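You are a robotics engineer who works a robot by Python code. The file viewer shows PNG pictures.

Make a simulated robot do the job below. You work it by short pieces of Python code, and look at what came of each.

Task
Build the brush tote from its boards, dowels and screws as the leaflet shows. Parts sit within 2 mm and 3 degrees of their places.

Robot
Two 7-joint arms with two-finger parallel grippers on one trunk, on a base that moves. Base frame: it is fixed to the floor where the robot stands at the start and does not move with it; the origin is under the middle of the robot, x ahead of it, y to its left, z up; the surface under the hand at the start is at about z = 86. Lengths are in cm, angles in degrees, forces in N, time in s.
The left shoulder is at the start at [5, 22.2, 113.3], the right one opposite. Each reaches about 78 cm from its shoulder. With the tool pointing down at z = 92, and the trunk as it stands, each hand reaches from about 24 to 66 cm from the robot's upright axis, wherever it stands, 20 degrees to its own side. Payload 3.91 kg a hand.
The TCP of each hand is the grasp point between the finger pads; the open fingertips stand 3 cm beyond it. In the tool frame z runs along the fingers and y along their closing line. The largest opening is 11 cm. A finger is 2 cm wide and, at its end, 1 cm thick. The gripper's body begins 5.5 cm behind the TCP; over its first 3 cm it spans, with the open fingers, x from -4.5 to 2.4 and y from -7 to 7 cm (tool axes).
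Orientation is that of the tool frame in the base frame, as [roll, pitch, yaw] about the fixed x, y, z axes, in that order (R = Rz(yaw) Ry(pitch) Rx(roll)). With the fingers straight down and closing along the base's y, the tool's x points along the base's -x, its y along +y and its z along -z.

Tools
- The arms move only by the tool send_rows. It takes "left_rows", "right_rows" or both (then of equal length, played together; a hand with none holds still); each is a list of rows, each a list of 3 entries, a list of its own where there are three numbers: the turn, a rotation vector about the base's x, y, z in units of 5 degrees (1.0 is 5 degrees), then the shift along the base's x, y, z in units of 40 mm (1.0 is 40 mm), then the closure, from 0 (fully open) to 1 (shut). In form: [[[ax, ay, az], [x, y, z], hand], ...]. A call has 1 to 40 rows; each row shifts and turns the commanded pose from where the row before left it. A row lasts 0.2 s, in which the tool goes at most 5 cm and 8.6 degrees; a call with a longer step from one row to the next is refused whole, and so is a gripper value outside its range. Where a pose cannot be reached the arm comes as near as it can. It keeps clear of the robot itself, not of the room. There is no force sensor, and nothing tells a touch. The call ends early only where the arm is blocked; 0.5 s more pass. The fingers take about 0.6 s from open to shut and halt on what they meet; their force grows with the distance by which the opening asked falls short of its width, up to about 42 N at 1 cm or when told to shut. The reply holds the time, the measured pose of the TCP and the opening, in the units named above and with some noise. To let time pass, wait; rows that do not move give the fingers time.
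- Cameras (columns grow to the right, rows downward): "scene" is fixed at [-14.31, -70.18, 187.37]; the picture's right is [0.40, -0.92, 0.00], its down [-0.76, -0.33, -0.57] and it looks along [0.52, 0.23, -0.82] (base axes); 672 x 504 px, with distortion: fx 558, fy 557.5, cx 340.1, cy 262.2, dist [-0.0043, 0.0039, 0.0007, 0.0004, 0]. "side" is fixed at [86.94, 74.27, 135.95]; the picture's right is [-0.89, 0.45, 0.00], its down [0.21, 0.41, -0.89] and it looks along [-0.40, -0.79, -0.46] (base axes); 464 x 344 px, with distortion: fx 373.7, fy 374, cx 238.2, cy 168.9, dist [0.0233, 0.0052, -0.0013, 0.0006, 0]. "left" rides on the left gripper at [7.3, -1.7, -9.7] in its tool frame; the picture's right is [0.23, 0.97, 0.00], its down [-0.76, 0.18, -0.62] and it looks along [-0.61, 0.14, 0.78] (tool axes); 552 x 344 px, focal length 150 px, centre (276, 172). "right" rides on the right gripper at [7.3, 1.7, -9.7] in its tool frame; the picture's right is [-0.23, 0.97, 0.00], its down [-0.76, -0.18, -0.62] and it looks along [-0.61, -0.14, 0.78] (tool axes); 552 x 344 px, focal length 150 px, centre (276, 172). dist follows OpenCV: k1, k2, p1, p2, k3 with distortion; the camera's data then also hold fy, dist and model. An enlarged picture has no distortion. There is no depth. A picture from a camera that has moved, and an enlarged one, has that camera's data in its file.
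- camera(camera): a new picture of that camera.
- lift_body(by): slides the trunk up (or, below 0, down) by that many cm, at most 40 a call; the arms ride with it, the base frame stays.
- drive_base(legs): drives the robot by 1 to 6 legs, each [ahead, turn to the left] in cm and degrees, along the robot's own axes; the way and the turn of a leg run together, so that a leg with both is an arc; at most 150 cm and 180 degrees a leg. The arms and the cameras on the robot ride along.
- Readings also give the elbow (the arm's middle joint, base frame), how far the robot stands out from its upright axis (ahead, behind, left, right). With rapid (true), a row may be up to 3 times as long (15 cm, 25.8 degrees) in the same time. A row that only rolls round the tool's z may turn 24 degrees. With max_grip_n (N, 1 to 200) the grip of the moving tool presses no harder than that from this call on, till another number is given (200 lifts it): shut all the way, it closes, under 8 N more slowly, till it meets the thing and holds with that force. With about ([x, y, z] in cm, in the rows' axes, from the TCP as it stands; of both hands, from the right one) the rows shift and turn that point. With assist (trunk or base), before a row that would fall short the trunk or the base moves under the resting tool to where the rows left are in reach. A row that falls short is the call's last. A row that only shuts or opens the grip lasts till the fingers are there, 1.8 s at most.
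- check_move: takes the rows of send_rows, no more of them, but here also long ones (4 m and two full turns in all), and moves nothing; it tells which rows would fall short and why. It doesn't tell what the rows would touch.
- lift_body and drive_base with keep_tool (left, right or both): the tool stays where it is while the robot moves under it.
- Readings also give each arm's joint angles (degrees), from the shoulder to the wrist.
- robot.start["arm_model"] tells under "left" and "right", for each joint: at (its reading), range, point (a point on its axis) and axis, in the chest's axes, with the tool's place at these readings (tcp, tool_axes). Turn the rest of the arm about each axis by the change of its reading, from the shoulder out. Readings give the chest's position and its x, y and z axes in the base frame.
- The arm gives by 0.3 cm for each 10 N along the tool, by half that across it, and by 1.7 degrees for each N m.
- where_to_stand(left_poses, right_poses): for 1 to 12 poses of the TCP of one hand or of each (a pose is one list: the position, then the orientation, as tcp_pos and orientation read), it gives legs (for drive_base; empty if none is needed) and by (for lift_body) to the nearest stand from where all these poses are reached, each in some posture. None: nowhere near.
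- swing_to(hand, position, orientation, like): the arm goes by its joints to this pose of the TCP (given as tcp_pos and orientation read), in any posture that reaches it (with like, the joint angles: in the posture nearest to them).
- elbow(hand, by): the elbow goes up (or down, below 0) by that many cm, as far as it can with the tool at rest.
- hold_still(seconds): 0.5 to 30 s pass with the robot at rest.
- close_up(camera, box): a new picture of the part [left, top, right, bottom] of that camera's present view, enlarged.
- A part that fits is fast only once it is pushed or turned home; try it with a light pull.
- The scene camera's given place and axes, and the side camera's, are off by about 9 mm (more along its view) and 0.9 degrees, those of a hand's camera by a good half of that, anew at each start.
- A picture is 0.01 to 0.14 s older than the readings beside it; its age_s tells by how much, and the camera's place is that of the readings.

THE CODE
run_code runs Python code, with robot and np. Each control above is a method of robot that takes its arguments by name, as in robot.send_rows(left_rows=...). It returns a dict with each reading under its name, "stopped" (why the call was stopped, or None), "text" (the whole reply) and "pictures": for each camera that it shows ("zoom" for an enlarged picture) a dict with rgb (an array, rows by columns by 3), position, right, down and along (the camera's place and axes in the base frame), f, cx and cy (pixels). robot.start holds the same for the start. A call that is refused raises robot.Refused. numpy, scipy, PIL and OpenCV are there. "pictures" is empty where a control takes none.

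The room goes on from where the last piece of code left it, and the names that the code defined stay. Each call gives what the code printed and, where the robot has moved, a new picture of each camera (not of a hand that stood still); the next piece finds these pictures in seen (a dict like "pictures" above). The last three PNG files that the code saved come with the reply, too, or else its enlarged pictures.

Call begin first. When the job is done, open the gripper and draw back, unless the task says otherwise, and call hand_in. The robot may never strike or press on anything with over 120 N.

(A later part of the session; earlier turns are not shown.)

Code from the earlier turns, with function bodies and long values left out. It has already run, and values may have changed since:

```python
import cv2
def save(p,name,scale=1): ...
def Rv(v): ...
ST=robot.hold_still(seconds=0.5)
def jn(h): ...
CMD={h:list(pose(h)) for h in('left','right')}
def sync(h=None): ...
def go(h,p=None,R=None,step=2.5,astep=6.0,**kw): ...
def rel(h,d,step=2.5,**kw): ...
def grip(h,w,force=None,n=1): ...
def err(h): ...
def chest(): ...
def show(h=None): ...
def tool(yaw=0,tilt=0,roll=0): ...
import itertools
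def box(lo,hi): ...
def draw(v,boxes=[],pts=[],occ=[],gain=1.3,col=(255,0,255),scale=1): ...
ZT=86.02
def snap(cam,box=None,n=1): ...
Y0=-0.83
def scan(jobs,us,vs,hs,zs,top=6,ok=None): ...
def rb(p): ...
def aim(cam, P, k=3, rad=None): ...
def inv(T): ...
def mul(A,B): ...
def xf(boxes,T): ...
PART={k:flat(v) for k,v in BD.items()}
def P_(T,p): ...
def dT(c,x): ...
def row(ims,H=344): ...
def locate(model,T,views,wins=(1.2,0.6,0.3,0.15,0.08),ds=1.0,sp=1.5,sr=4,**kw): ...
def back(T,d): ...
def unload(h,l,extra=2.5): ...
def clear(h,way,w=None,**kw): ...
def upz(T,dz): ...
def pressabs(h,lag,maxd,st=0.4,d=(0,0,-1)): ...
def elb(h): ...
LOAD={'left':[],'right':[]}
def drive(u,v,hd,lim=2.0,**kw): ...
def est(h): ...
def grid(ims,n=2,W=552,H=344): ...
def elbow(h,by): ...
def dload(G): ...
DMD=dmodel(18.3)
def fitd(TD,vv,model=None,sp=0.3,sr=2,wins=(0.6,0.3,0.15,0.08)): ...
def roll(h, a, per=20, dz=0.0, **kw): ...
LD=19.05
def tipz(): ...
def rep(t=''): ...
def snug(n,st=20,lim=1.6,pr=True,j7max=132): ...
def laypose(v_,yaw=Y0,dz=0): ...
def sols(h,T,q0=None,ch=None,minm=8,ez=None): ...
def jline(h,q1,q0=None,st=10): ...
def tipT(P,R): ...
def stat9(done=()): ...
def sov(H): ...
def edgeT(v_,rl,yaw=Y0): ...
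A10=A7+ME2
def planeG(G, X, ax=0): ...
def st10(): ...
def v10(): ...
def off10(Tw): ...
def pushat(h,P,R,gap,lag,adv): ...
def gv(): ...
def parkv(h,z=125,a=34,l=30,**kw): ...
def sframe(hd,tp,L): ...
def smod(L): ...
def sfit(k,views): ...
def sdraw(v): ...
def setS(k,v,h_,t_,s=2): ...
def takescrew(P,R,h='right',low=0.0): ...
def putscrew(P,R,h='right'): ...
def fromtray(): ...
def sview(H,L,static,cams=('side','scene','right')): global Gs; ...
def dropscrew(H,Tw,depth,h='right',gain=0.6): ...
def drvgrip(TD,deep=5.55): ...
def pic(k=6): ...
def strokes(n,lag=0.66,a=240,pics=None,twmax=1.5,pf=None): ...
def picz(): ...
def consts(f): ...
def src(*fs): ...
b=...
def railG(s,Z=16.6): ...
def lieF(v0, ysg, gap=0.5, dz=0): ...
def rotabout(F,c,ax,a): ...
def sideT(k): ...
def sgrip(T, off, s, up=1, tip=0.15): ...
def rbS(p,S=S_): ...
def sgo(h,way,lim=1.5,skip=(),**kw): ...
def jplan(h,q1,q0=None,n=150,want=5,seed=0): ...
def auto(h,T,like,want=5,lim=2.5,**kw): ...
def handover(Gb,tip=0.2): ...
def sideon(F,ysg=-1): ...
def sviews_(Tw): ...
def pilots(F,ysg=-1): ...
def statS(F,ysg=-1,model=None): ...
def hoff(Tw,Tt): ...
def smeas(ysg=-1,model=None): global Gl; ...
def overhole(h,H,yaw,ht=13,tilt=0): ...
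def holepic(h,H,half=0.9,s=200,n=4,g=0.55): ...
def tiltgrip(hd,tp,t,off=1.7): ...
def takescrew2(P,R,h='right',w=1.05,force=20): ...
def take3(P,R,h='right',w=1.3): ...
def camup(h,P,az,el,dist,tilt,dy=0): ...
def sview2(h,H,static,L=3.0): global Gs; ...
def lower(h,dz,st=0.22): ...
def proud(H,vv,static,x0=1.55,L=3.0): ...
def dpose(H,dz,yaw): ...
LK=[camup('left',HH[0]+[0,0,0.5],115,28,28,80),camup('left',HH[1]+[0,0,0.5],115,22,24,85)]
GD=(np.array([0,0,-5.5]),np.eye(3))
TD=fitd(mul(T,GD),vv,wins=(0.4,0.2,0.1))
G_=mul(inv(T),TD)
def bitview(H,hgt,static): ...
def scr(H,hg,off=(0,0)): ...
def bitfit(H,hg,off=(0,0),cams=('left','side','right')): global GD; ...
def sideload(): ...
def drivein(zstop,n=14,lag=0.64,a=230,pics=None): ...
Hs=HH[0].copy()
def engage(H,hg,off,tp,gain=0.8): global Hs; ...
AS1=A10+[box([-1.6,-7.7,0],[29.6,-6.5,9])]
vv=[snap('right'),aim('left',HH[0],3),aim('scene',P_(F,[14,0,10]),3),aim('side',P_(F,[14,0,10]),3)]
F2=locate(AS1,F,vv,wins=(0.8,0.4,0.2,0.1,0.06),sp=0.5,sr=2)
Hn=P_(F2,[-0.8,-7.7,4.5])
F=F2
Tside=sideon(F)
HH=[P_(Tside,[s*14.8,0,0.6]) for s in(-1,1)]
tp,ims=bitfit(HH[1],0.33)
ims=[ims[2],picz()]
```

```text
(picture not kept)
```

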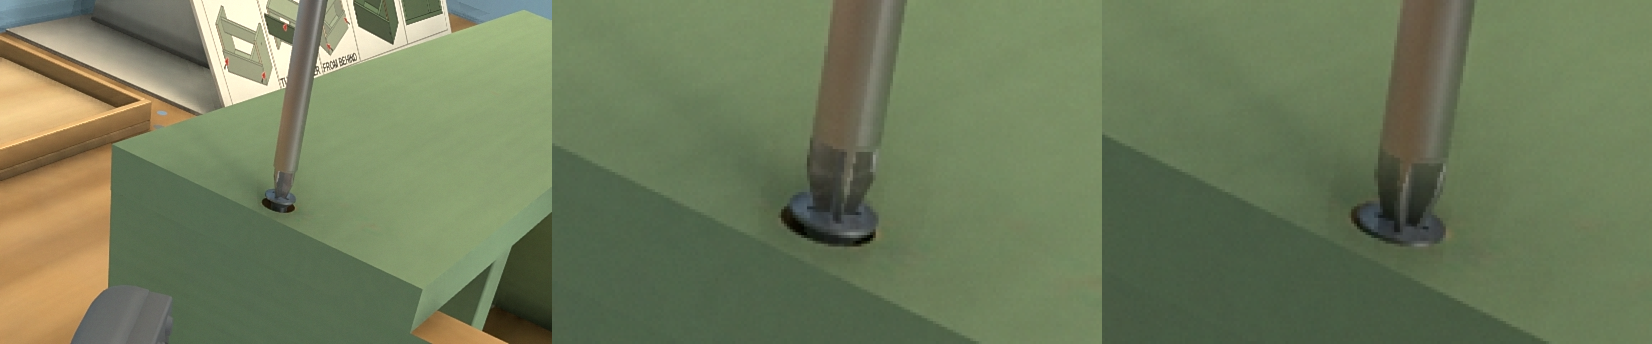

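```python
o=snug(8,st=20,lim=1.45); rep(); ims=[picz(),draw(aim('side',Hs+[0,0,0.6],6),gain=1.6)]
save(row(ims),'a.png')
```

```text
STOPPED: stopped in row 2 (right hand): the arm was blocked; the commanded pose is now the measured one
1.0,0.74 0.8,0.74 1.3,0.74 1.0,0.64 1.0,0.76 3.3,0.81
 J7 69 tip [-0.15  0.03 -0.18] lag 0.80 rot [-0.  -0.1  3.3] L [-0.2 -0.1  0.  -0.  -0.1  0.1] w 2.65 stopped in row 2 (right hand): the arm was blocked; the commanded pose is now the measured one
at 2828 s; pictures: scene, right, side, t.png, a.png
```

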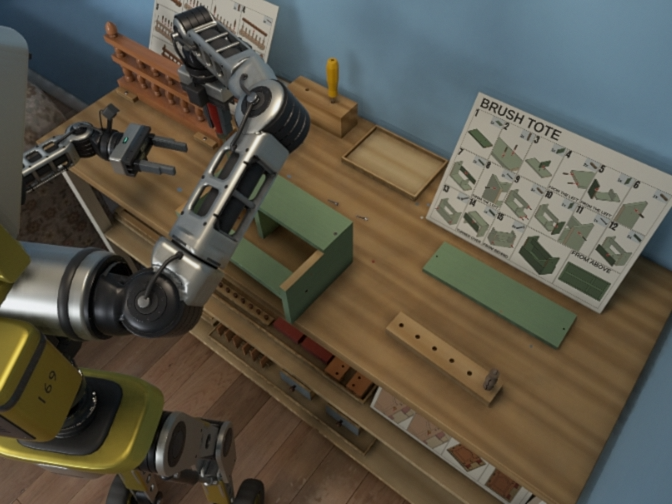

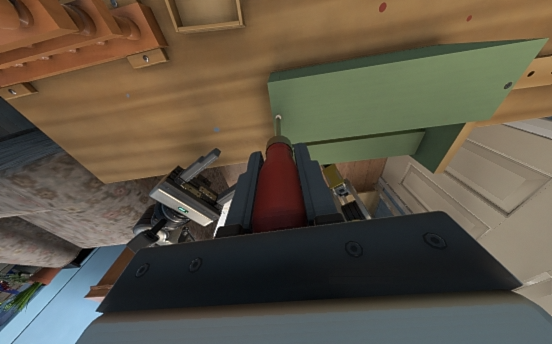

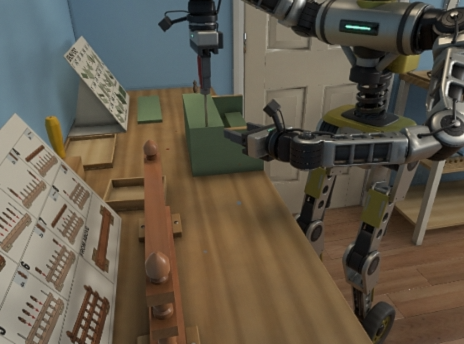

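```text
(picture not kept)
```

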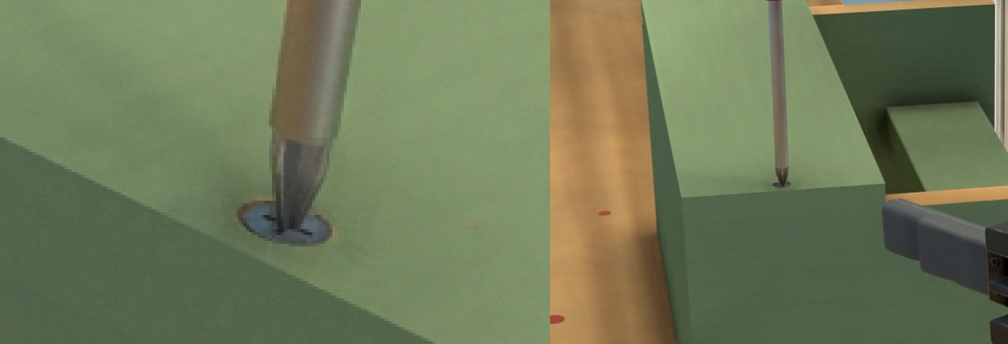

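```python
sync('right'); rel('right',[0,0,0.6],step=0.3,free=False,tol=2,check=False); rel('right',[0,0,3],step=1); show('right')
sgo('right',(P_(CMD['right'],[0,0,-5]),tool(28,0,180)))
vv=[snap('right'),aim('left',HH[1],3),aim('scene',P_(F,[14,0,10]),3),aim('side',P_(F,[14,0,10]),3)]
F=locate(AS1,F,vv,wins=(0.8,0.4,0.2,0.1,0.06),sp=0.5,sr=2)
def setF(model,ysg=-1):
    global Tside,HH
    Tside=sideon(F,ysg); HH=[P_(Tside,[s*14.8,0,0.6]) for s in(-1,1)]; PART['base']=xf(model,F)
setF(AS1); print(HH)
def headpic(h,H,n=3):
    acc=0
    for k in range(n):
        v=aim(h,H,6); acc=acc+v.rgb.astype(float)/n
    q_=v.proj(H)[0].astype(int); im=(acc*1.5).clip(0,255).astype(np.uint8)[max(q_[1]-40,0):q_[1]+40,q_[0]-60:q_[0]+60]
    return cv2.resize(im,None,fx=4.5,fy=4.5,interpolation=cv2.INTER_CUBIC)
a=headpic('left',HH[1]); print((aim('left',HH[1],6).ext()[0]-HH[1]).round(1))
T=camup('left',HH[0],105,26,26,88); print(clear('left',[T]))
sgo('right',dpose(HH[0]+[2,-8,0],8,28))
sgo('left',[upz(CMD['left'],8),upz(T,4),T],lim=1.2)
b=headpic('left',HH[0]); save(row([a,b],360),'a.png')
```

```text
right [ 54.42   0.58 117.08] err [-0.02 -0.06 -0.06] [ 0.1 -0.1  0.1] w 2.65 q [ 121   25 -114   73  -61   89   68]
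right [ 54.42   0.61 122.2 ] err [-0.01 -0.02  0.05] [ 0.2 -0.1 -0.2] w 2.65 q [ 122   23 -108   67  -61   97   41]
 fit [-0.159  0.041 -0.535] n 845 med 0.037 sd [0.   0.01 0.02]
[array([ 52.876, -28.894, 100.22 ]), array([ 54.454,   0.664, 100.22 ])]
[-9.6 20.1  9.6]
near left {'base': -0.0}
-0.02496718977699308
right [ 54.86 -37.09 121.73] err [-0.02 -0.16 -0.07] [ 0.3  0.  -0.2] w 2.65 q [ 158   80 -131   91  -79  116   10]
near left {'base': -0.0}
Traceback (most recent call last):
  File "code340", line 19, in <module>
    sgo('left',[upz(CMD['left'],8),upz(T,4),T],lim=1.2)
    ~~~^^^^^^^^^^^^^^^^^^^^^^^^^^^^^^^^^^^^^^^^^^^^^^^^
  File "code278", line 6, in sgo
    c=clear(h,[CMD[h]]+way,load=LOAD[h],skip=skip); assert c>lim,c
                                                           ^^^^^
AssertionError: -0.02496718977699308
at 2835 s; pictures: scene, right, side, t.png
```

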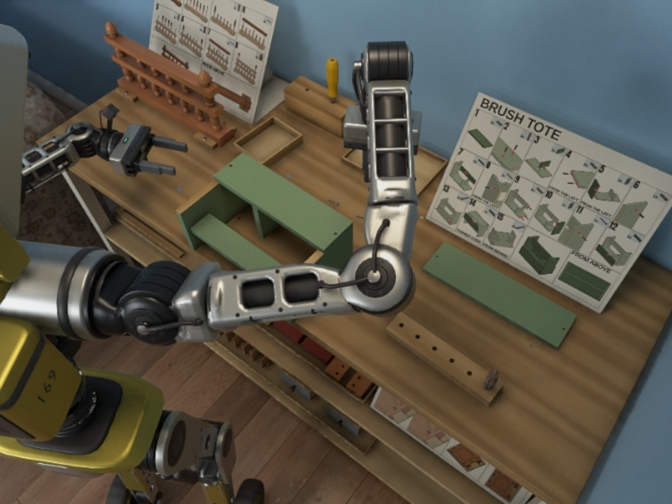

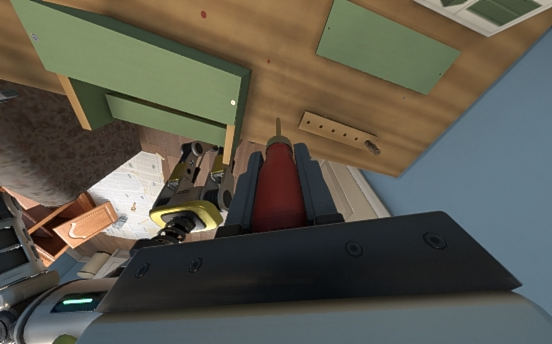

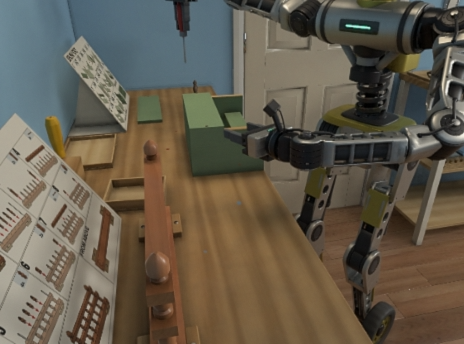

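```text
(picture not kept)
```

```python
LK[0]=camup('left',HH[0]+[0,0,0.5],118,29,28,80)
sgo('left',[upz(CMD['left'],8),upz(LK[0],4),LK[0]],lim=1.5)
b=headpic('left',HH[0]); save(row([a,b],360),'a.png')
```

```text
left [ 43.44 -15.57 105.86] err [-0.27 -0.15 -0.06] [-0.  -0.1  0.1] w 5.98 q [  84    3 -108   95  -71   -9  -26]
at 2839 s; pictures: scene, left, side, t.png, a.png
```

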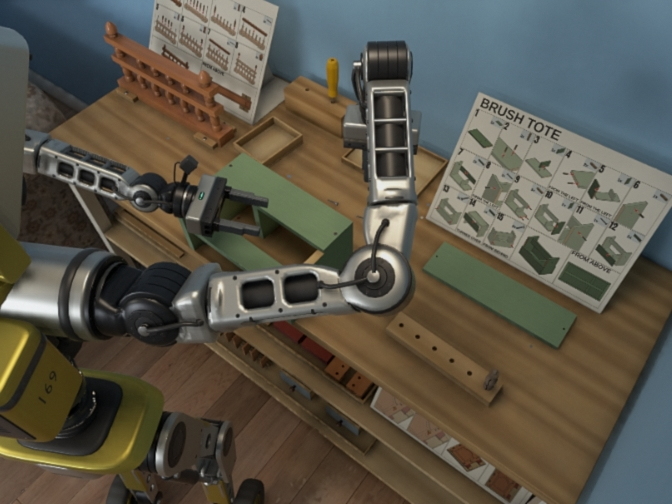

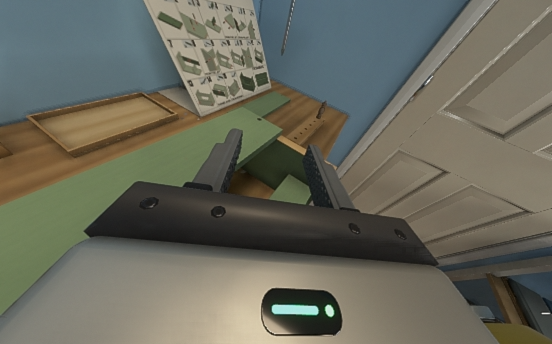

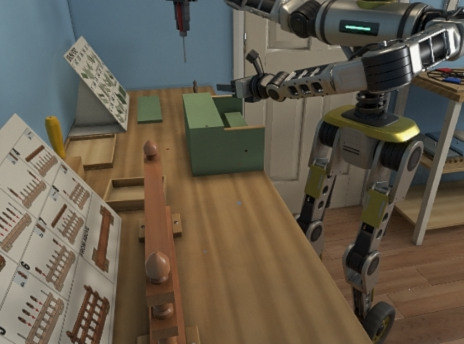

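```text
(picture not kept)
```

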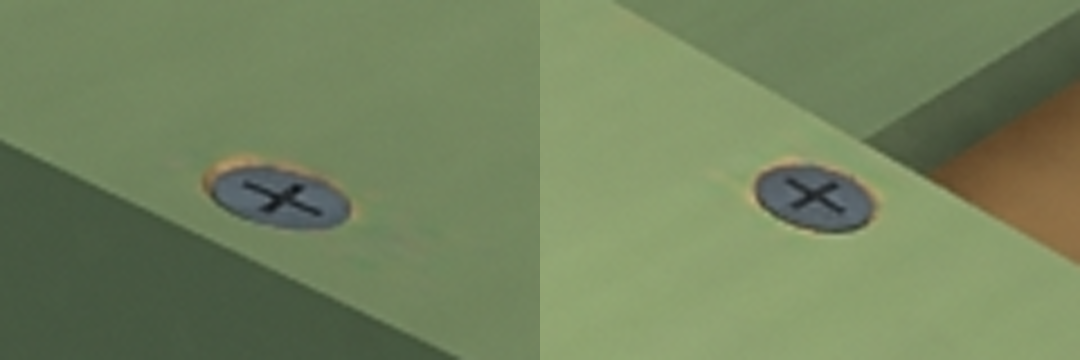

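```python
sgo('right',[dpose(HH[0],4,28),dpose(HH[0]+[-0.05,0,0],1.2,28)],lim=0.8); print(elb('right'))
e=err('right'); CMD['right'][0]=CMD['right'][0]+e[0]*0.7
tp,ims=bitfit(HH[0],0.0)
d=HH[0]+[0,0,0.25]-tp; rel('right',[0.8*d[0],0.8*d[1],d[2]],step=0.35,free=False)
tp,ims=bitfit(HH[0],0.0); Hs=tipz()-(tp-HH[0]); d=HH[0]-tp
rel('right',[0.8*d[0],0.8*d[1],d[2]+0.05],step=0.25,free=False); rep()
pressabs('right',0.45,1.0,st=0.15); rep('pressed'); ims=[picz()]
o=snug(5,st=12,lim=1.3); rep(); ims.append(picz())
save(row(ims),'a.png')
```

```text
near right {'base': 1.2}
right [ 52.97 -28.94 115.07] err [ 0.12 -0.04  0.04] [ 0.  0. -0.] w 2.65 q [ 141   79 -124  106  -77  102   26]
[ 34.757 -50.238 127.34 ]
 joint n 697 med 0.008 hand [-0.01  0.07 -0.03 -0.09 -0.12 -0.02] grasp [ 0.03  0.01 -0.   -0.06  0.04 -0.  ]
 tip-head [0.14 0.   1.27] lean [ 0.2 -0.1]
 joint n 670 med 0.008 hand [ 0.13  0.09 -0.01 -0.03  0.11  0.04] grasp [ 0.02  0.01  0.   -0.03 -0.03  0.  ]
 tip-head [-0.01 -0.01  0.32] lean [-0.1 -0.1]
 J7 26 tip [ 0.11  0.11 -0.03] lag 0.01 rot [ 0.  0. -0.] L [-0.1 -0.1  0.1 -0.  -0.1 -0. ] w 2.65 
 (adv,lag) 0.21,-0.05 0.22,0.09 0.23,0.23 0.23,0.38 0.23,0.53
pressed J7 26 tip [ 0.21  0.16 -0.26] lag 0.53 rot [-0.3 -0.4  0.1] L [-0.2 -0.1  0.1 -0.  -0.1 -0.1] w 2.65 
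0.1,0.40 0.5,0.46 -0.2,0.62 -0.2,0.62 -0.2,0.73
 J7 87 tip [ 0.26  0.07 -0.09] lag 0.73 rot [-0.2 -0.6 -0.2] L [-0.2 -0.1  0.2 -0.  -0.1 -0.1] w 2.67
at 2848 s; pictures: scene, right, side, t.png, a.png
```

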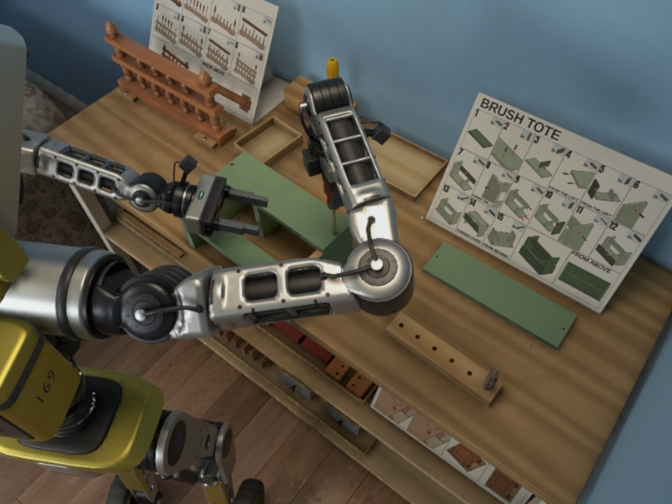

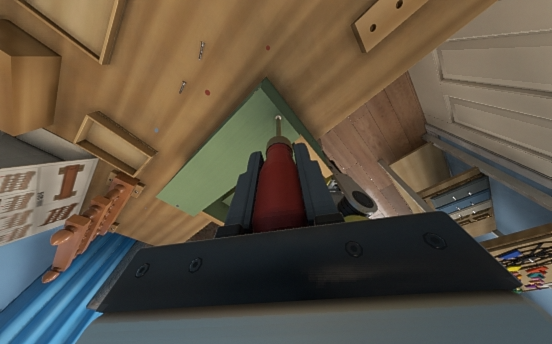

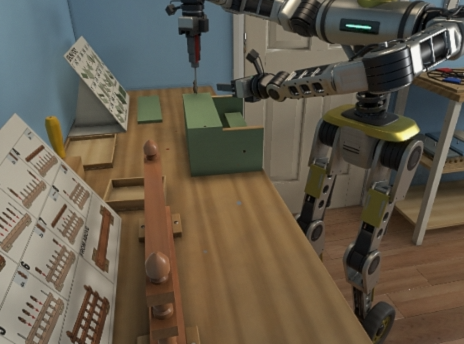

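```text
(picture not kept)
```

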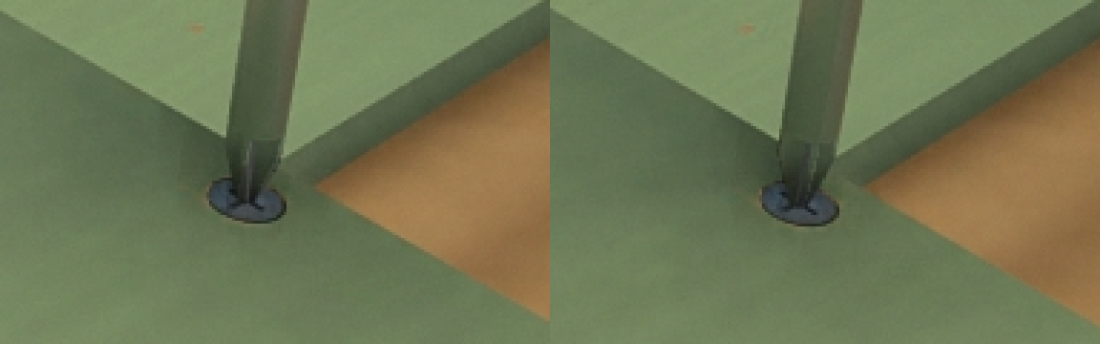

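```python
rel('right',[-0.05,0,0.25],step=0.2,free=False,tol=3,check=False); rep()
for k in range(6):
    roll('right',6,per=6); z=(tipz()-Hs)[2]; print('%.2f %.1f'%(z,err('right')[1][2]),end=' | ')
    if z<-0.24: break
pressabs('right',0.95,1.0,st=0.2); rep('pressed'); ims=[picz()]
z0=(tipz()-Hs)[2]
for k in range(8):
    if jn('right')[6]>140: break
    roll('right',4,per=4); z=(tipz()-Hs)[2]; tw=err('right')[1][2]; print('z %.2f tw %.1f lag %.2f'%(z,tw,err('right')[0][2]),ST['stopped'])
    if tw>1.5 or z>z0+0.06 or ST['stopped']: break
ims.append(picz()); save(row(ims),'a.png')
```

```text
J7 87 tip [ 0.27  0.07 -0.24] lag 0.33 rot [ 0.1 -0.6 -0.2] L [-0.1 -0.1  0.1 -0.  -0.1 -0. ] w 2.67 
-0.24 0.0 |  (adv,lag) -0.00,0.53 -0.00,0.73 -0.13,1.06
pressed J7 93 tip [ 0.04  0.09 -0.11] lag 1.06 rot [-0.2 -0.7 -0.2] L [-0.3 -0.1  0.2  0.  -0.2 -0. ] w 2.67 
z -0.11 tw 0.3 lag 1.06 None
z -0.11 tw 0.0 lag 1.06 None
z -0.11 tw -0.3 lag 1.06 None
z -0.11 tw -0.1 lag 1.06 None
z -0.11 tw -0.1 lag 1.06 None
z -0.11 tw 0.0 lag 1.06 None
z -0.37 tw -0.2 lag 0.80 None
z -0.41 tw -0.2 lag 0.76 None
at 2856 s; pictures: scene, right, side, t.png, a.png
```

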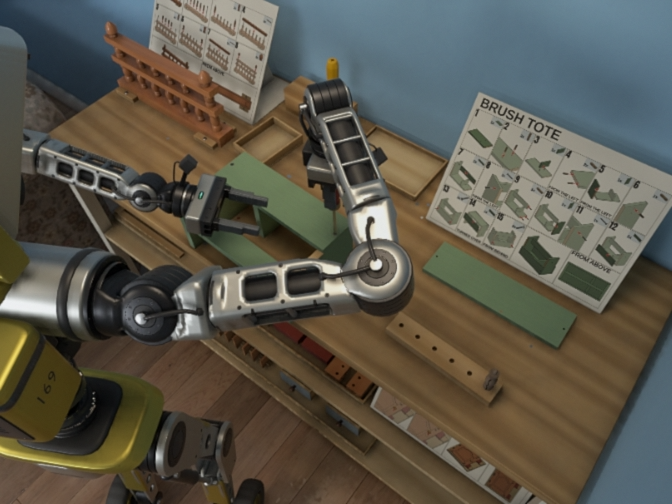

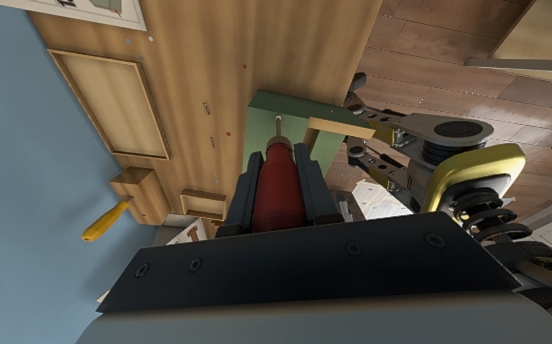

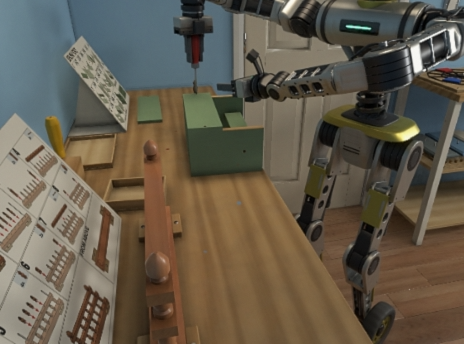

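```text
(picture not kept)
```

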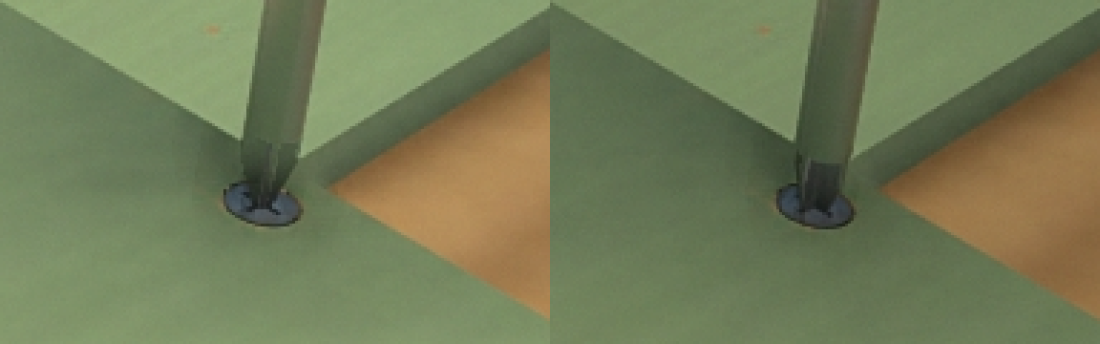

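```python
pressabs('right',0.98,0.6,st=0.15); rep('pressed')
def finish(n=10,st=3,lim=1.45):
    z0=(tipz()-Hs)[2]
    for k in range(n):
        if jn('right')[6]>158: roll('right',-180,per=15); print('back')
        roll('right',st,per=st,dz=st*0.18/360); z=(tipz()-Hs)[2]; tw=err('right')[1][2]; print('J7 %.0f z %.2f tw %.1f lag %.2f'%(jn('right')[6],z,tw,err('right')[0][2]),ST['stopped'] or '')
        if tw>lim or z>z0+0.16 or ST['stopped']: break
finish()
save(picz(),'a.png',3)
```

```text
(adv,lag) -0.00,0.91 -0.00,1.06
pressed J7 125 tip [ 0.28  0.11 -0.41] lag 1.06 rot [-0.3 -0.6 -0.2] L [-0.3 -0.1  0.2  0.  -0.2 -0.1] w 2.67 
J7 128 z -0.41 tw 0.0 lag 1.06 
J7 130 z -0.37 tw 0.9 lag 1.10 
J7 132 z -0.35 tw 1.4 lag 1.12 
J7 135 z -0.42 tw 1.2 lag 1.06 
J7 138 z -0.49 tw 1.4 lag 0.99 
J7 141 z -0.24 tw 1.4 lag 1.24
at 2861 s; pictures: scene, right, side, t.png, a.png
```

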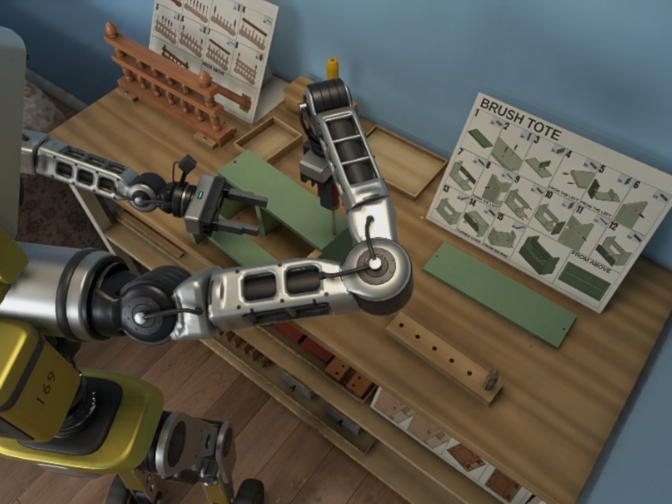

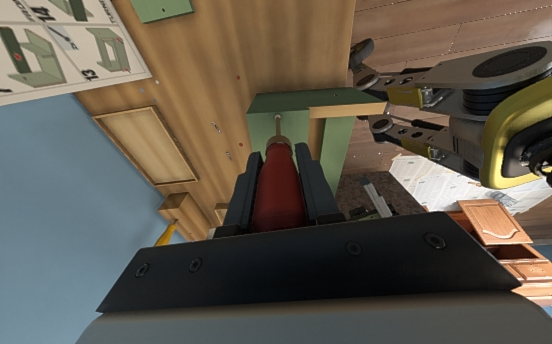

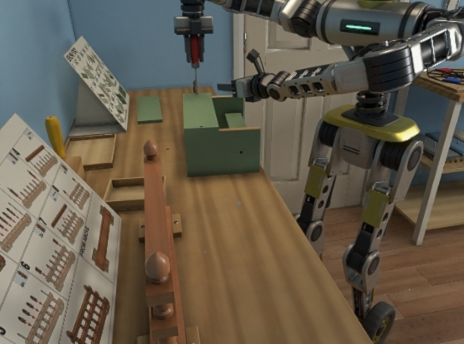

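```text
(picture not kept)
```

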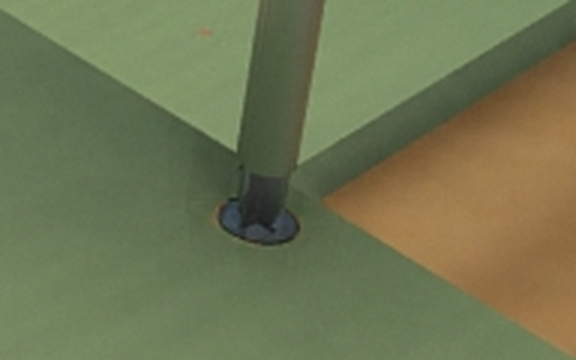

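```python
unload('right',1.15,3); roll('right',-110,per=20); show('right')
Fg=mul(dT(HH[0],[0,0,0,0,0,-4]),F)
vv=[snap('right'),aim('left',HH[0],3),aim('scene',P_(Fg,[14,0,10]),3),aim('side',P_(Fg,[14,0,10]),3)]
F=locate(AS1,Fg,vv,wins=(1.5,0.8,0.4,0.2,0.1,0.06),sp=0.8,sr=3); setF(AS1); print(F[0],F[1][:,0],HH)
save(grid([draw(v,xf(AS1,F)) for v in vv]),'a.png')
```

```text
right [ 52.78 -28.83 116.69] err [ 0.01  0.1  -0.  ] [ 0.  -0.  -0.1] w 2.88 q [ 136   78 -116  105  -76  106   33]
 fit [-0.377  0.116  0.715] n 557 med 0.035 sd [0.01 0.01 0.03]
[ 57.258 -28.462  92.52 ] [0.11  0.994 0.   ] [array([ 52.697, -28.76 , 100.22 ]), array([ 55.966,   0.659, 100.22 ])]
at 2864 s; pictures: scene, right, side, t.png, a.png
```

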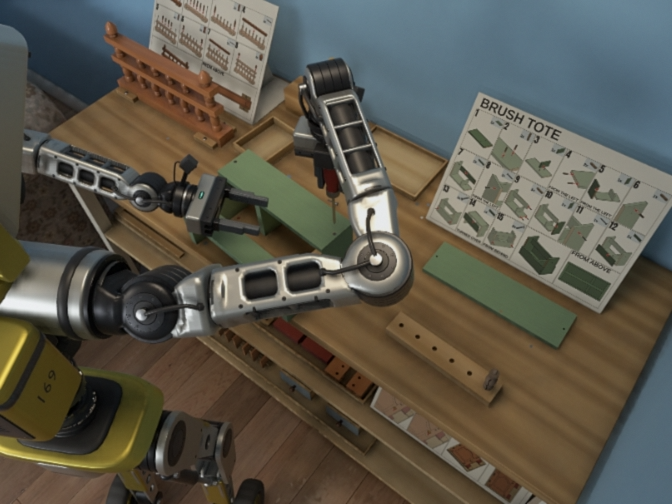

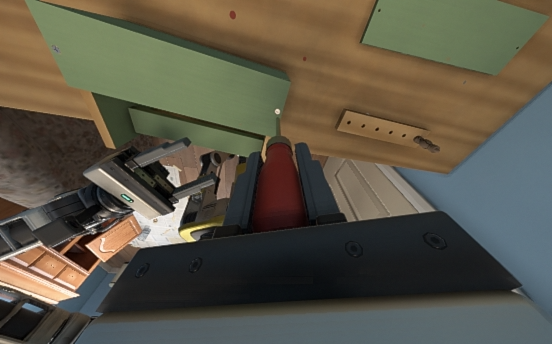

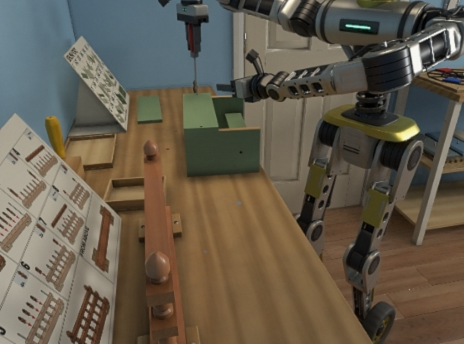

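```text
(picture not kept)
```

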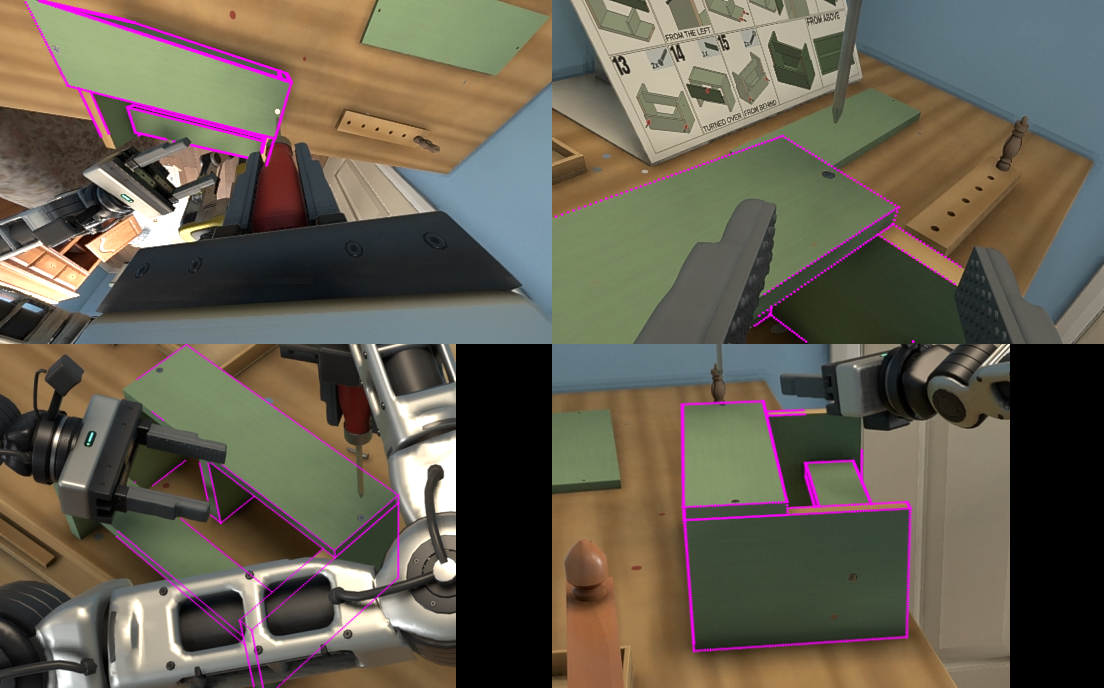

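```python
sgo('right',[dpose(HH[0],8,28),(rb([42,-16,128]),tool(28,0,180))])
sgo('left',[upz(back(CMD['left'],4),8),(np.array([36,20,118.]),tool(-25,45,180))]); parkv('left',z=124); grip('left',4)
drive(-13.6,11.5,37); show()
auto('right',laypose(24,dz=14),[22,20,-42,103,-56,-82,-106],want=5)
sgo('right',laypose(24,dz=3),lim=1.2)
T=est('right'); vv=[aim('side',P_(T,[0,0,6]),4),aim('right',P_(T,[0,0,10]),3)]
TD=fitd(mul(T,GD),vv,wins=(0.4,0.2,0.1)); G_=mul(inv(T),TD); print(G_[0],G_[1][:,2],P_(G_,[0,0,LD]))
save(grid([draw(v,xf(DMD,TD),pts=[P_(TD,[0,0,LD])]) for v in vv]),'a.png')
```

```text
right [ 45.76  -4.22 128.05] err [-0.1   0.08  0.05] [-0.1 -0.  -0.2] w 2.84 q [ 137   32 -109   87  -52  100   52]
near left {'other': 1.2}
Traceback (most recent call last):
  File "code346", line 3, in <module>
    sgo('left',[upz(back(CMD['left'],4),8),(np.array([36,20,118.]),tool(-25,45,180))]); parkv('left',z=124); grip('left',4)
    ~~~^^^^^^^^^^^^^^^^^^^^^^^^^^^^^^^^^^^^^^^^^^^^^^^^^^^^^^^^^^^^^^^^^^^^^^^^^^^^^^^
  File "code278", line 6, in sgo
    c=clear(h,[CMD[h]]+way,load=LOAD[h],skip=skip); assert c>lim,c
                                                           ^^^^^
AssertionError: 1.226693767714256
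at 2867 s; pictures: scene, right, side
```

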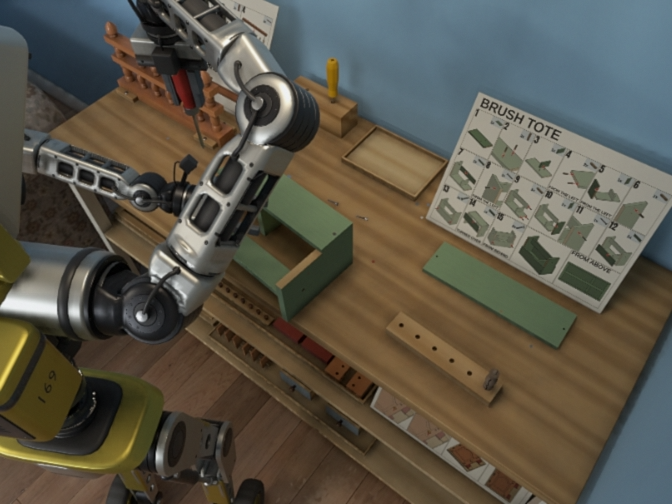

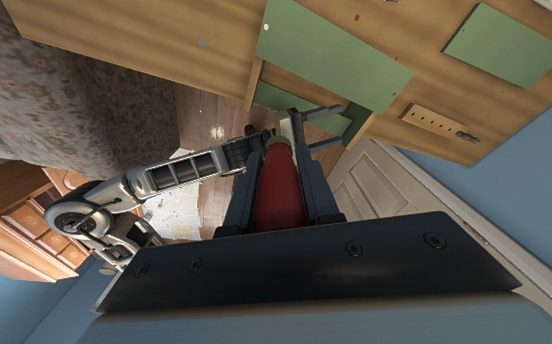

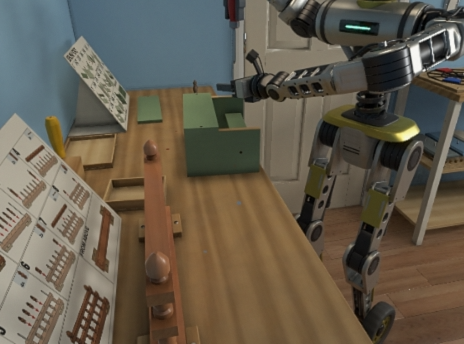

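```python
sgo('right',(np.array([54,-18,127.]),tool(28,0,180)),lim=1.0)
sgo('left',[upz(back(CMD['left'],4),5),(np.array([36,20,118.]),tool(-25,45,180))]); parkv('left',z=124); grip('left',4)
sgo('right',(rb([42,-16,128]),tool(28,0,180)))
drive(-13.6,11.5,37); show()
auto('right',laypose(24,dz=14),[22,20,-42,103,-56,-82,-106],want=5)
sgo('right',laypose(24,dz=3),lim=1.2)
T=est('right'); vv=[aim('side',P_(T,[0,0,6]),4),aim('right',P_(T,[0,0,10]),3)]
TD=fitd(mul(T,GD),vv,wins=(0.4,0.2,0.1)); G_=mul(inv(T),TD); print(G_[0],G_[1][:,2],P_(G_,[0,0,LD]))
save(grid([draw(v,xf(DMD,TD),pts=[P_(TD,[0,0,LD])]) for v in vv]),'a.png')
```

```text
right [ 53.87 -17.99 127.  ] err [-0.13  0.01  0.  ] [-0.1 -0.  -0.2] w 2.84 q [ 138   52 -113   86  -63  108   33]
left [ 36.    20.1  118.19] err [0.   0.08 0.15] [0.3 0.  0.2] w 5.98 q [ 153   39 -147  120  -43   21  -12]
to [ 150.   68. -117.  115.  -62.  104.   46.] margin 11 clear 14.2
left [ 17.17  32.62 124.14] err [0.02 0.08 0.11] [-0.1  0.1  0.1] w 5.98 q [ 155   67 -122  114  -61  102   45]
right [ 45.78  -4.19 128.04] err [-0.08  0.1   0.04] [-0.1 -0.  -0.2] w 2.84 q [ 137   32 -109   87  -52  100   52]
base [-12.9  10.8  36.7] ([[0.0, -83.0], [-26.0, 0.0], [0.0, 92.0]], np.float64(14.7), 'base')
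left [ -4.12  55.85 123.98] err [0. 0. 0.] [0. 0. 0.] w 4.02 q [ 154   67 -122  114  -61  102   45]
right [ 29.94  23.92 128.03] err [0. 0. 0.] [0. 0. 0.] w 2.84 q [ 137   32 -109   87  -52  100   52]
plan [[23.0, 21.0, -43.0, 103.0, -55.0, -85.0, -104.0]] clear 8.1 margin 30
to [  23.   21.  -43.  103.  -55.  -85. -104.] margin 30 clear 8.1
right [ 43.17  23.76 101.55] err [-0.04 -0.1  -0.02] [-0.1  0.2 -0.2] w 2.85 q [  25   23  -46  103  -53  -87 -103]
right [43.31 23.91 90.67] err [ 0.06 -0.    0.06] [0.  0.1 0.2] w 2.85 q [ 21  20 -50  84 -61 -81 -84]
fitd [ 0.    0.05  0.   -0.24  0.34] 167 0.008
[ 0.001 -0.046 -5.5  ] [-0.006  0.     1.   ] [-0.109 -0.043 13.55 ]
at 2908 s; pictures: scene, right, left, side, t.png, a.png
```

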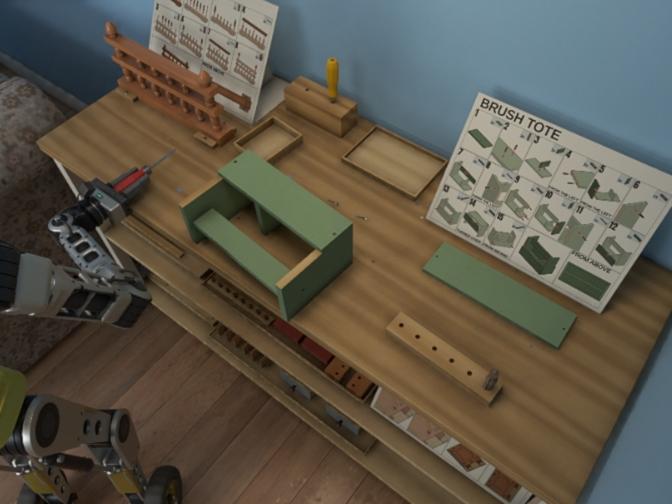

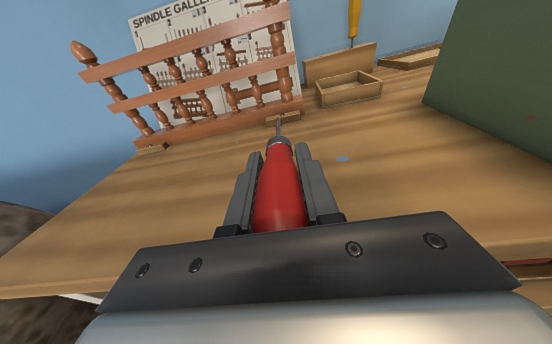

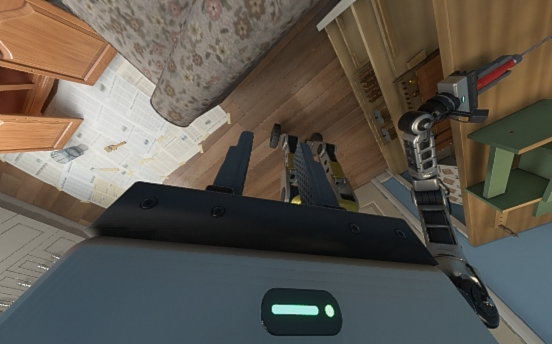

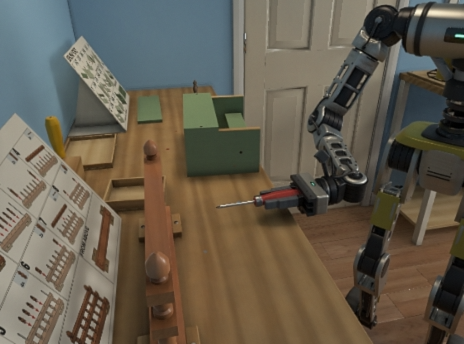

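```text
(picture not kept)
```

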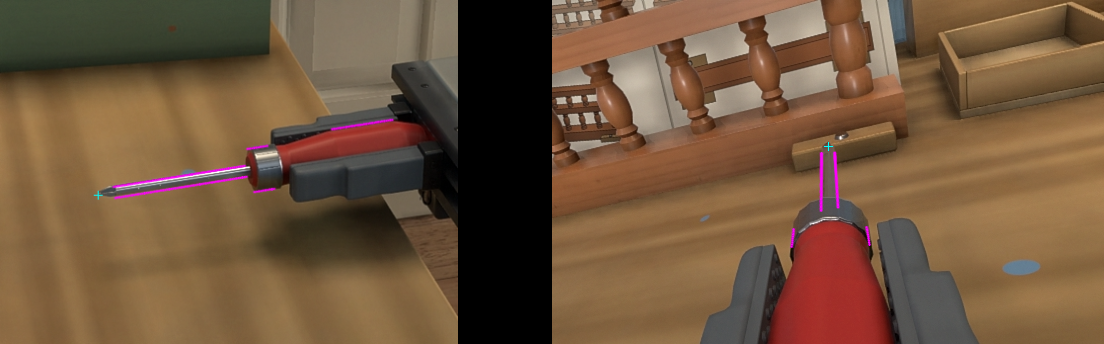

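```python
go('right',*laypose(24,dz=0.4),step=1); show('right')
log=pressabs('right',0.15,0.9,st=0.15); show('right')
TDL0=mul(est('right'),GD)
for w in (3.15,3.5,4.2,5.2): grip('right',w,n=2)
LOAD['right']=[]; robot.hold_still(seconds=0.6)
T=CMD['right']; go('right',*upz(back(T,1.5),0.2),step=0.8); go('right',*upz(back(T,4),6),step=1.5)
vv=[aim('side',P_(TDL0,[0,0,9]),4),snap('right'),aim('right',P_(TDL0,[0,0,9]),2)]
TDL=fitd((TDL0[0]+[0,-0.2,0],Rv([0,0.9,0])@TDL0[1]),vv,wins=(0.4,0.2,0.12,0.08)); PART['drv']=dload(TDL); print(TDL[0],TDL[1][:,2])
save(grid([draw(v,xf(DMD,TDL)) for v in vv[::2]]),'a.png')
go('right',[37,24,104]); show('right')
# plan
def lieF2(v0,gap=-0.5):
    T=lieF(v0,1,gap); return upz(T,0)
cg1=sum(b[0]*np.prod(b[1]) for b in AS1)/sum(np.prod(b[1]) for b in AS1); print(cg1)
```

```text
right [43.16 23.95 88.09] err [-0.06  0.02  0.08] [0.  0.1 0.3] w 2.85 q [ 21  18 -52  78 -62 -80 -79]
 (adv,lag) 0.20,0.03 0.43,-0.05 0.56,-0.03 0.54,0.14 0.55,0.24
right [43.23 23.9  87.54] err [ 0.01 -0.02  0.24] [ 0.  -0.2  0.1] w 2.85 q [ 21  18 -52  77 -63 -80 -78]
fitd [-0.01  0.2  -0.17 -2.44 -1.88] 188 0.035
[37.715 23.982 87.426] [ 1.    -0.013 -0.006]
right [ 36.9   24.09 103.99] err [-0.09  0.08 -0.01] [0.  0.1 0.1] w 5.12 q [  22   19  -49  113  -59  -95 -110]
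[14.292 -1.125  7.018]
at 2919 s; pictures: scene, right, side, t.png, a.png
```

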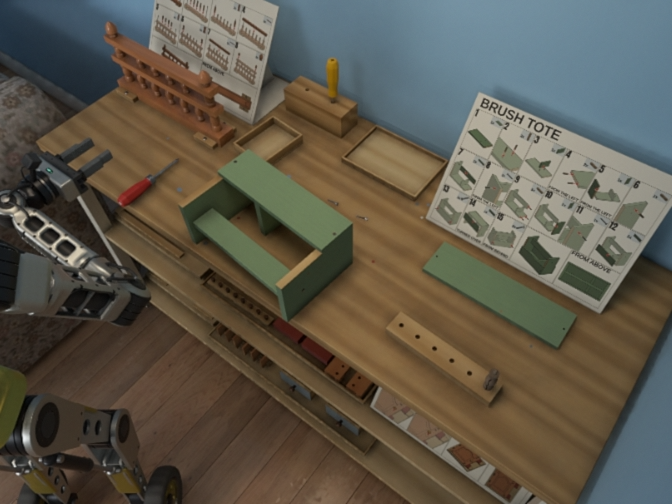

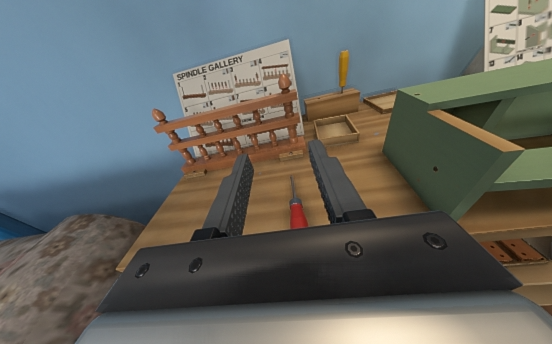

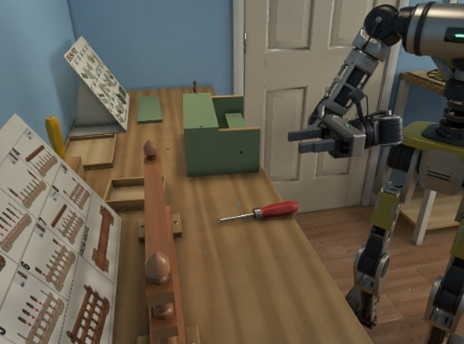

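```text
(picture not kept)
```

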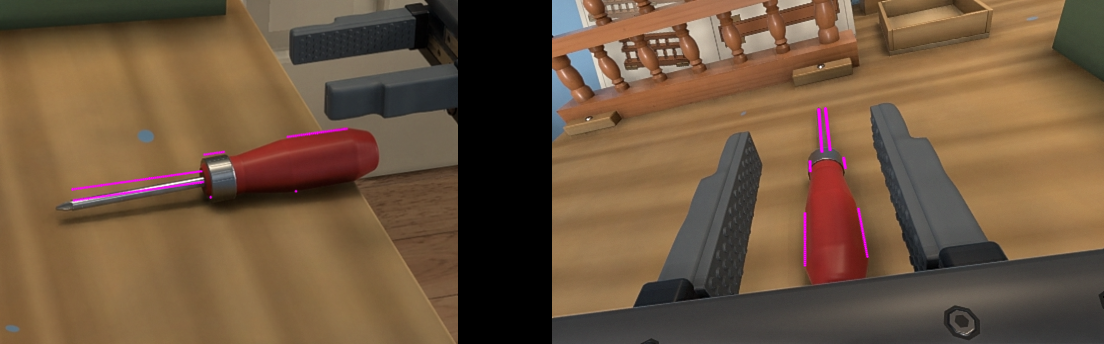

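```python
TDL=fitd((TDL[0]+[0,0,0.12],Rv([0,2.0,0])@TDL[1]),vv,wins=(0.15,0.1,0.08)); PART['drv']=dload(TDL); print(TDL[0],TDL[1][:,2])
FL2=upz(lieF(-14,1,gap=-0.5),1.2)
up1=[rotabout(F,[14,6.5,0],[1,0,0],a) for a in range(0,56,11)]
lay2=[rotabout(FL2,[14,-7.7,0],[-1,0,0],a) for a in range(0,56,11)][::-1]
print(up1[-1][1][:,2],lay2[0][1][:,2])
def uprF(u,v,yaw,z): R=Rv([0,0,yaw])@np.c_[[0,1,0],[-1,0,0],[0,0,1]].astype(float); return np.array([u,v,ZT+z])-R@np.array([14,0,0]),R
for s,dr in itertools.product((1,-1),(1,-1)):
    way=up1+[upz(up1[-1],3)]+[uprF(51,-14,Y0+dr*a,4) for a in (0,60,120,180)]+[upz(lay2[0],3)]+lay2
    W=[mul(T,railG(s)) for T in way]; W=[back(W[0],8)]+W+[back(W[-1],8)]
    print(s,dr); r=scan([('right',W)],(-14,-8),(-15,-5,5),(0,20,40),(121.7,),top=2)
```

```text
fitd [-0.   -0.03 -0.02 -0.32  0.16] 170 0.011
[37.713 23.953 87.521] [ 0.999 -0.014 -0.044]
[-0.57   0.063  0.819] [-0.574  0.008  0.819]
1 1
-0.5 (-14, 5, 40, 121.7) [(-0.5, [65, -22, 147, 123, 67, -88, -30])]
-1.3 (-8, -5, 0, 121.7) [(-1.3, [-10, 4, -40, 105, -89, -46, 173])]
1 -1
1.7 (-14, -15, 20, 121.7) [(1.7, [12, 14, -54, 97, 108, 80, -2])]
-1.0 (-14, -5, 20, 121.7) [(-1.0, [-11, 15, -28, 110, 100, 57, -4])]
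-1 1
-2.3 (-14, -5, 20, 121.7) [(-2.3, [-16, 1, -16, 110, 91, 42, 174])]
-3.0 (-14, -15, 20, 121.7) [(-3.0, [-1, 1, -36, 97, 93, 62, 174])]
-1 -1
8.7 (-8, 5, 0, 121.7) [(8.7, [-19, 8, -22, 114, -85, -30, -5])]
3.9 (-14, 5, 40, 121.7) [(3.9, [-44, 2, 15, 123, -90, -36, 15])]
at 2919 s; pictures: none, as the robot has not moved
```

```python
sgo('right',(np.array([38,23,114.]),tool(3,88,180)))
drive(-14,-5,20); show()
Gr=railG(-1); Tg=mul(F,Gr); Tpre=back(Tg,9)
q1,m=sols('right',Tpre,[28,48,-86,115,-55,-96,19]); print(q1.round(),m)
auto('right',(Tpre[0]+[0,-2,10],Rv([0,8,0])@Tpre[1]),[35,55,-75,125,-35,-92,10],want=4,lim=2.2)
sgo('right',Tpre,lim=1.2)
vv=[snap('right'),aim('scene',P_(F,[14,0,10]),3),aim('side',P_(F,[14,0,10]),2.3)]
F=locate(AS1,F,vv,wins=(0.4,0.2,0.1),sp=0.3,sr=1); setF(AS1)
save(grid([draw(v,xf(AS1,F)) for v in vv]),'a.png')
```

```text
right [ 37.86  22.96 114.1 ] err [-0.14 -0.04  0.1 ] [-0.  -0.1  0.2] w 5.12 q [  31   21  -43  125  -48  -98 -127]
base [-14.3  -4.5  19.5] ([[0.0, 49.0], [-16.0, 0.0], [0.0, -66.0]], np.float64(10.7), 'base')
left [  7.54  35.39 124.16] err [0. 0. 0.] [0. 0. 0.] w 4.02 q [ 154   67 -122  115  -61  102   45]
right [ 38.1   -8.39 114.04] err [0. 0. 0.] [0. 0. 0.] w 5.12 q [  31   20  -43  125  -49  -98 -127]
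[ 17.  38. -68. 109. -60. -91.   9.] 23.957850558042367
plan [[32.0, 49.0, -72.0, 133.0, -37.0, -102.0, -2.0]] clear 4.2 margin 11
to [  32.   49.  -72.  133.  -37. -102.   -2.] margin 11 clear 4.2
right [ 33.5  -13.42 102.52] err [ 0.06 -0.03  0.  ] [-0.1  0.2  0. ] w 5.12 q [ 26  48 -64 133 -39 -99  -6]
right [ 33.36 -11.34  92.41] err [-0.02  0.03 -0.08] [ 0.   0.1 -0. ] w 5.12 q [ 21  39 -73 110 -58 -94  11]
 fit [ 0.006 -0.029  0.152] n 632 med 0.034 sd [0.01 0.01 0.03]
at 2938 s; pictures: scene, right, left, side, t.png, a.png
```

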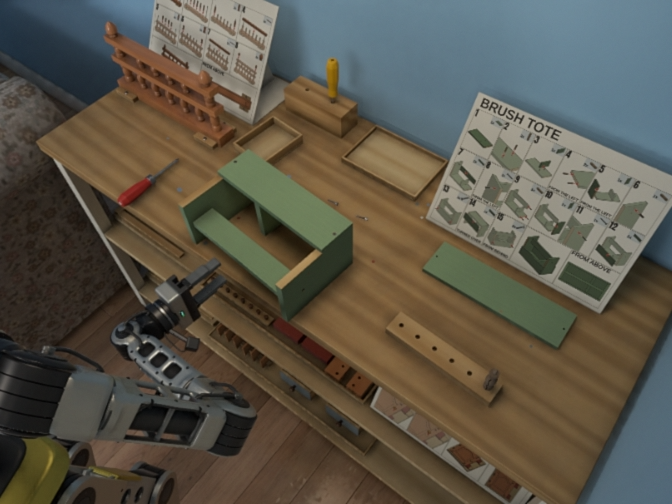

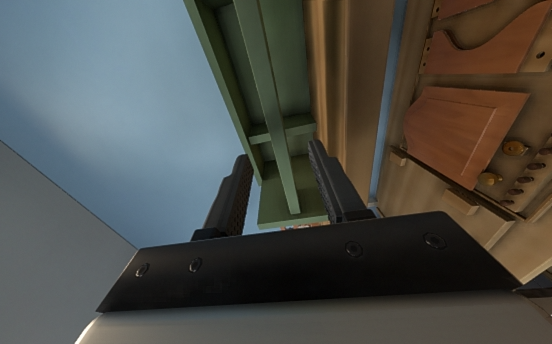

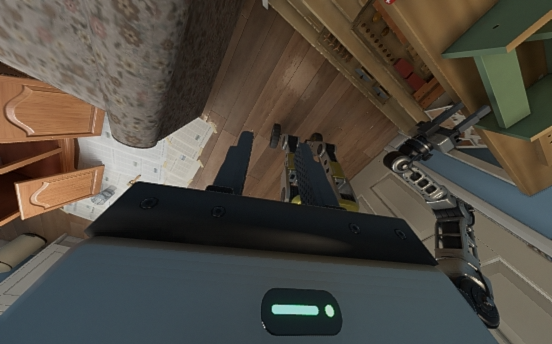

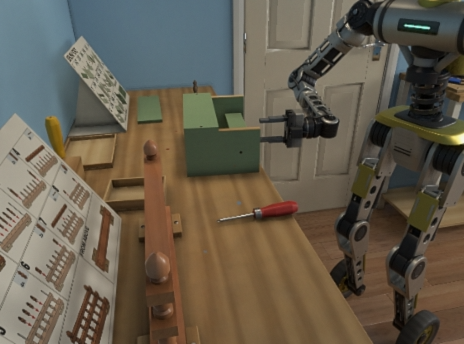

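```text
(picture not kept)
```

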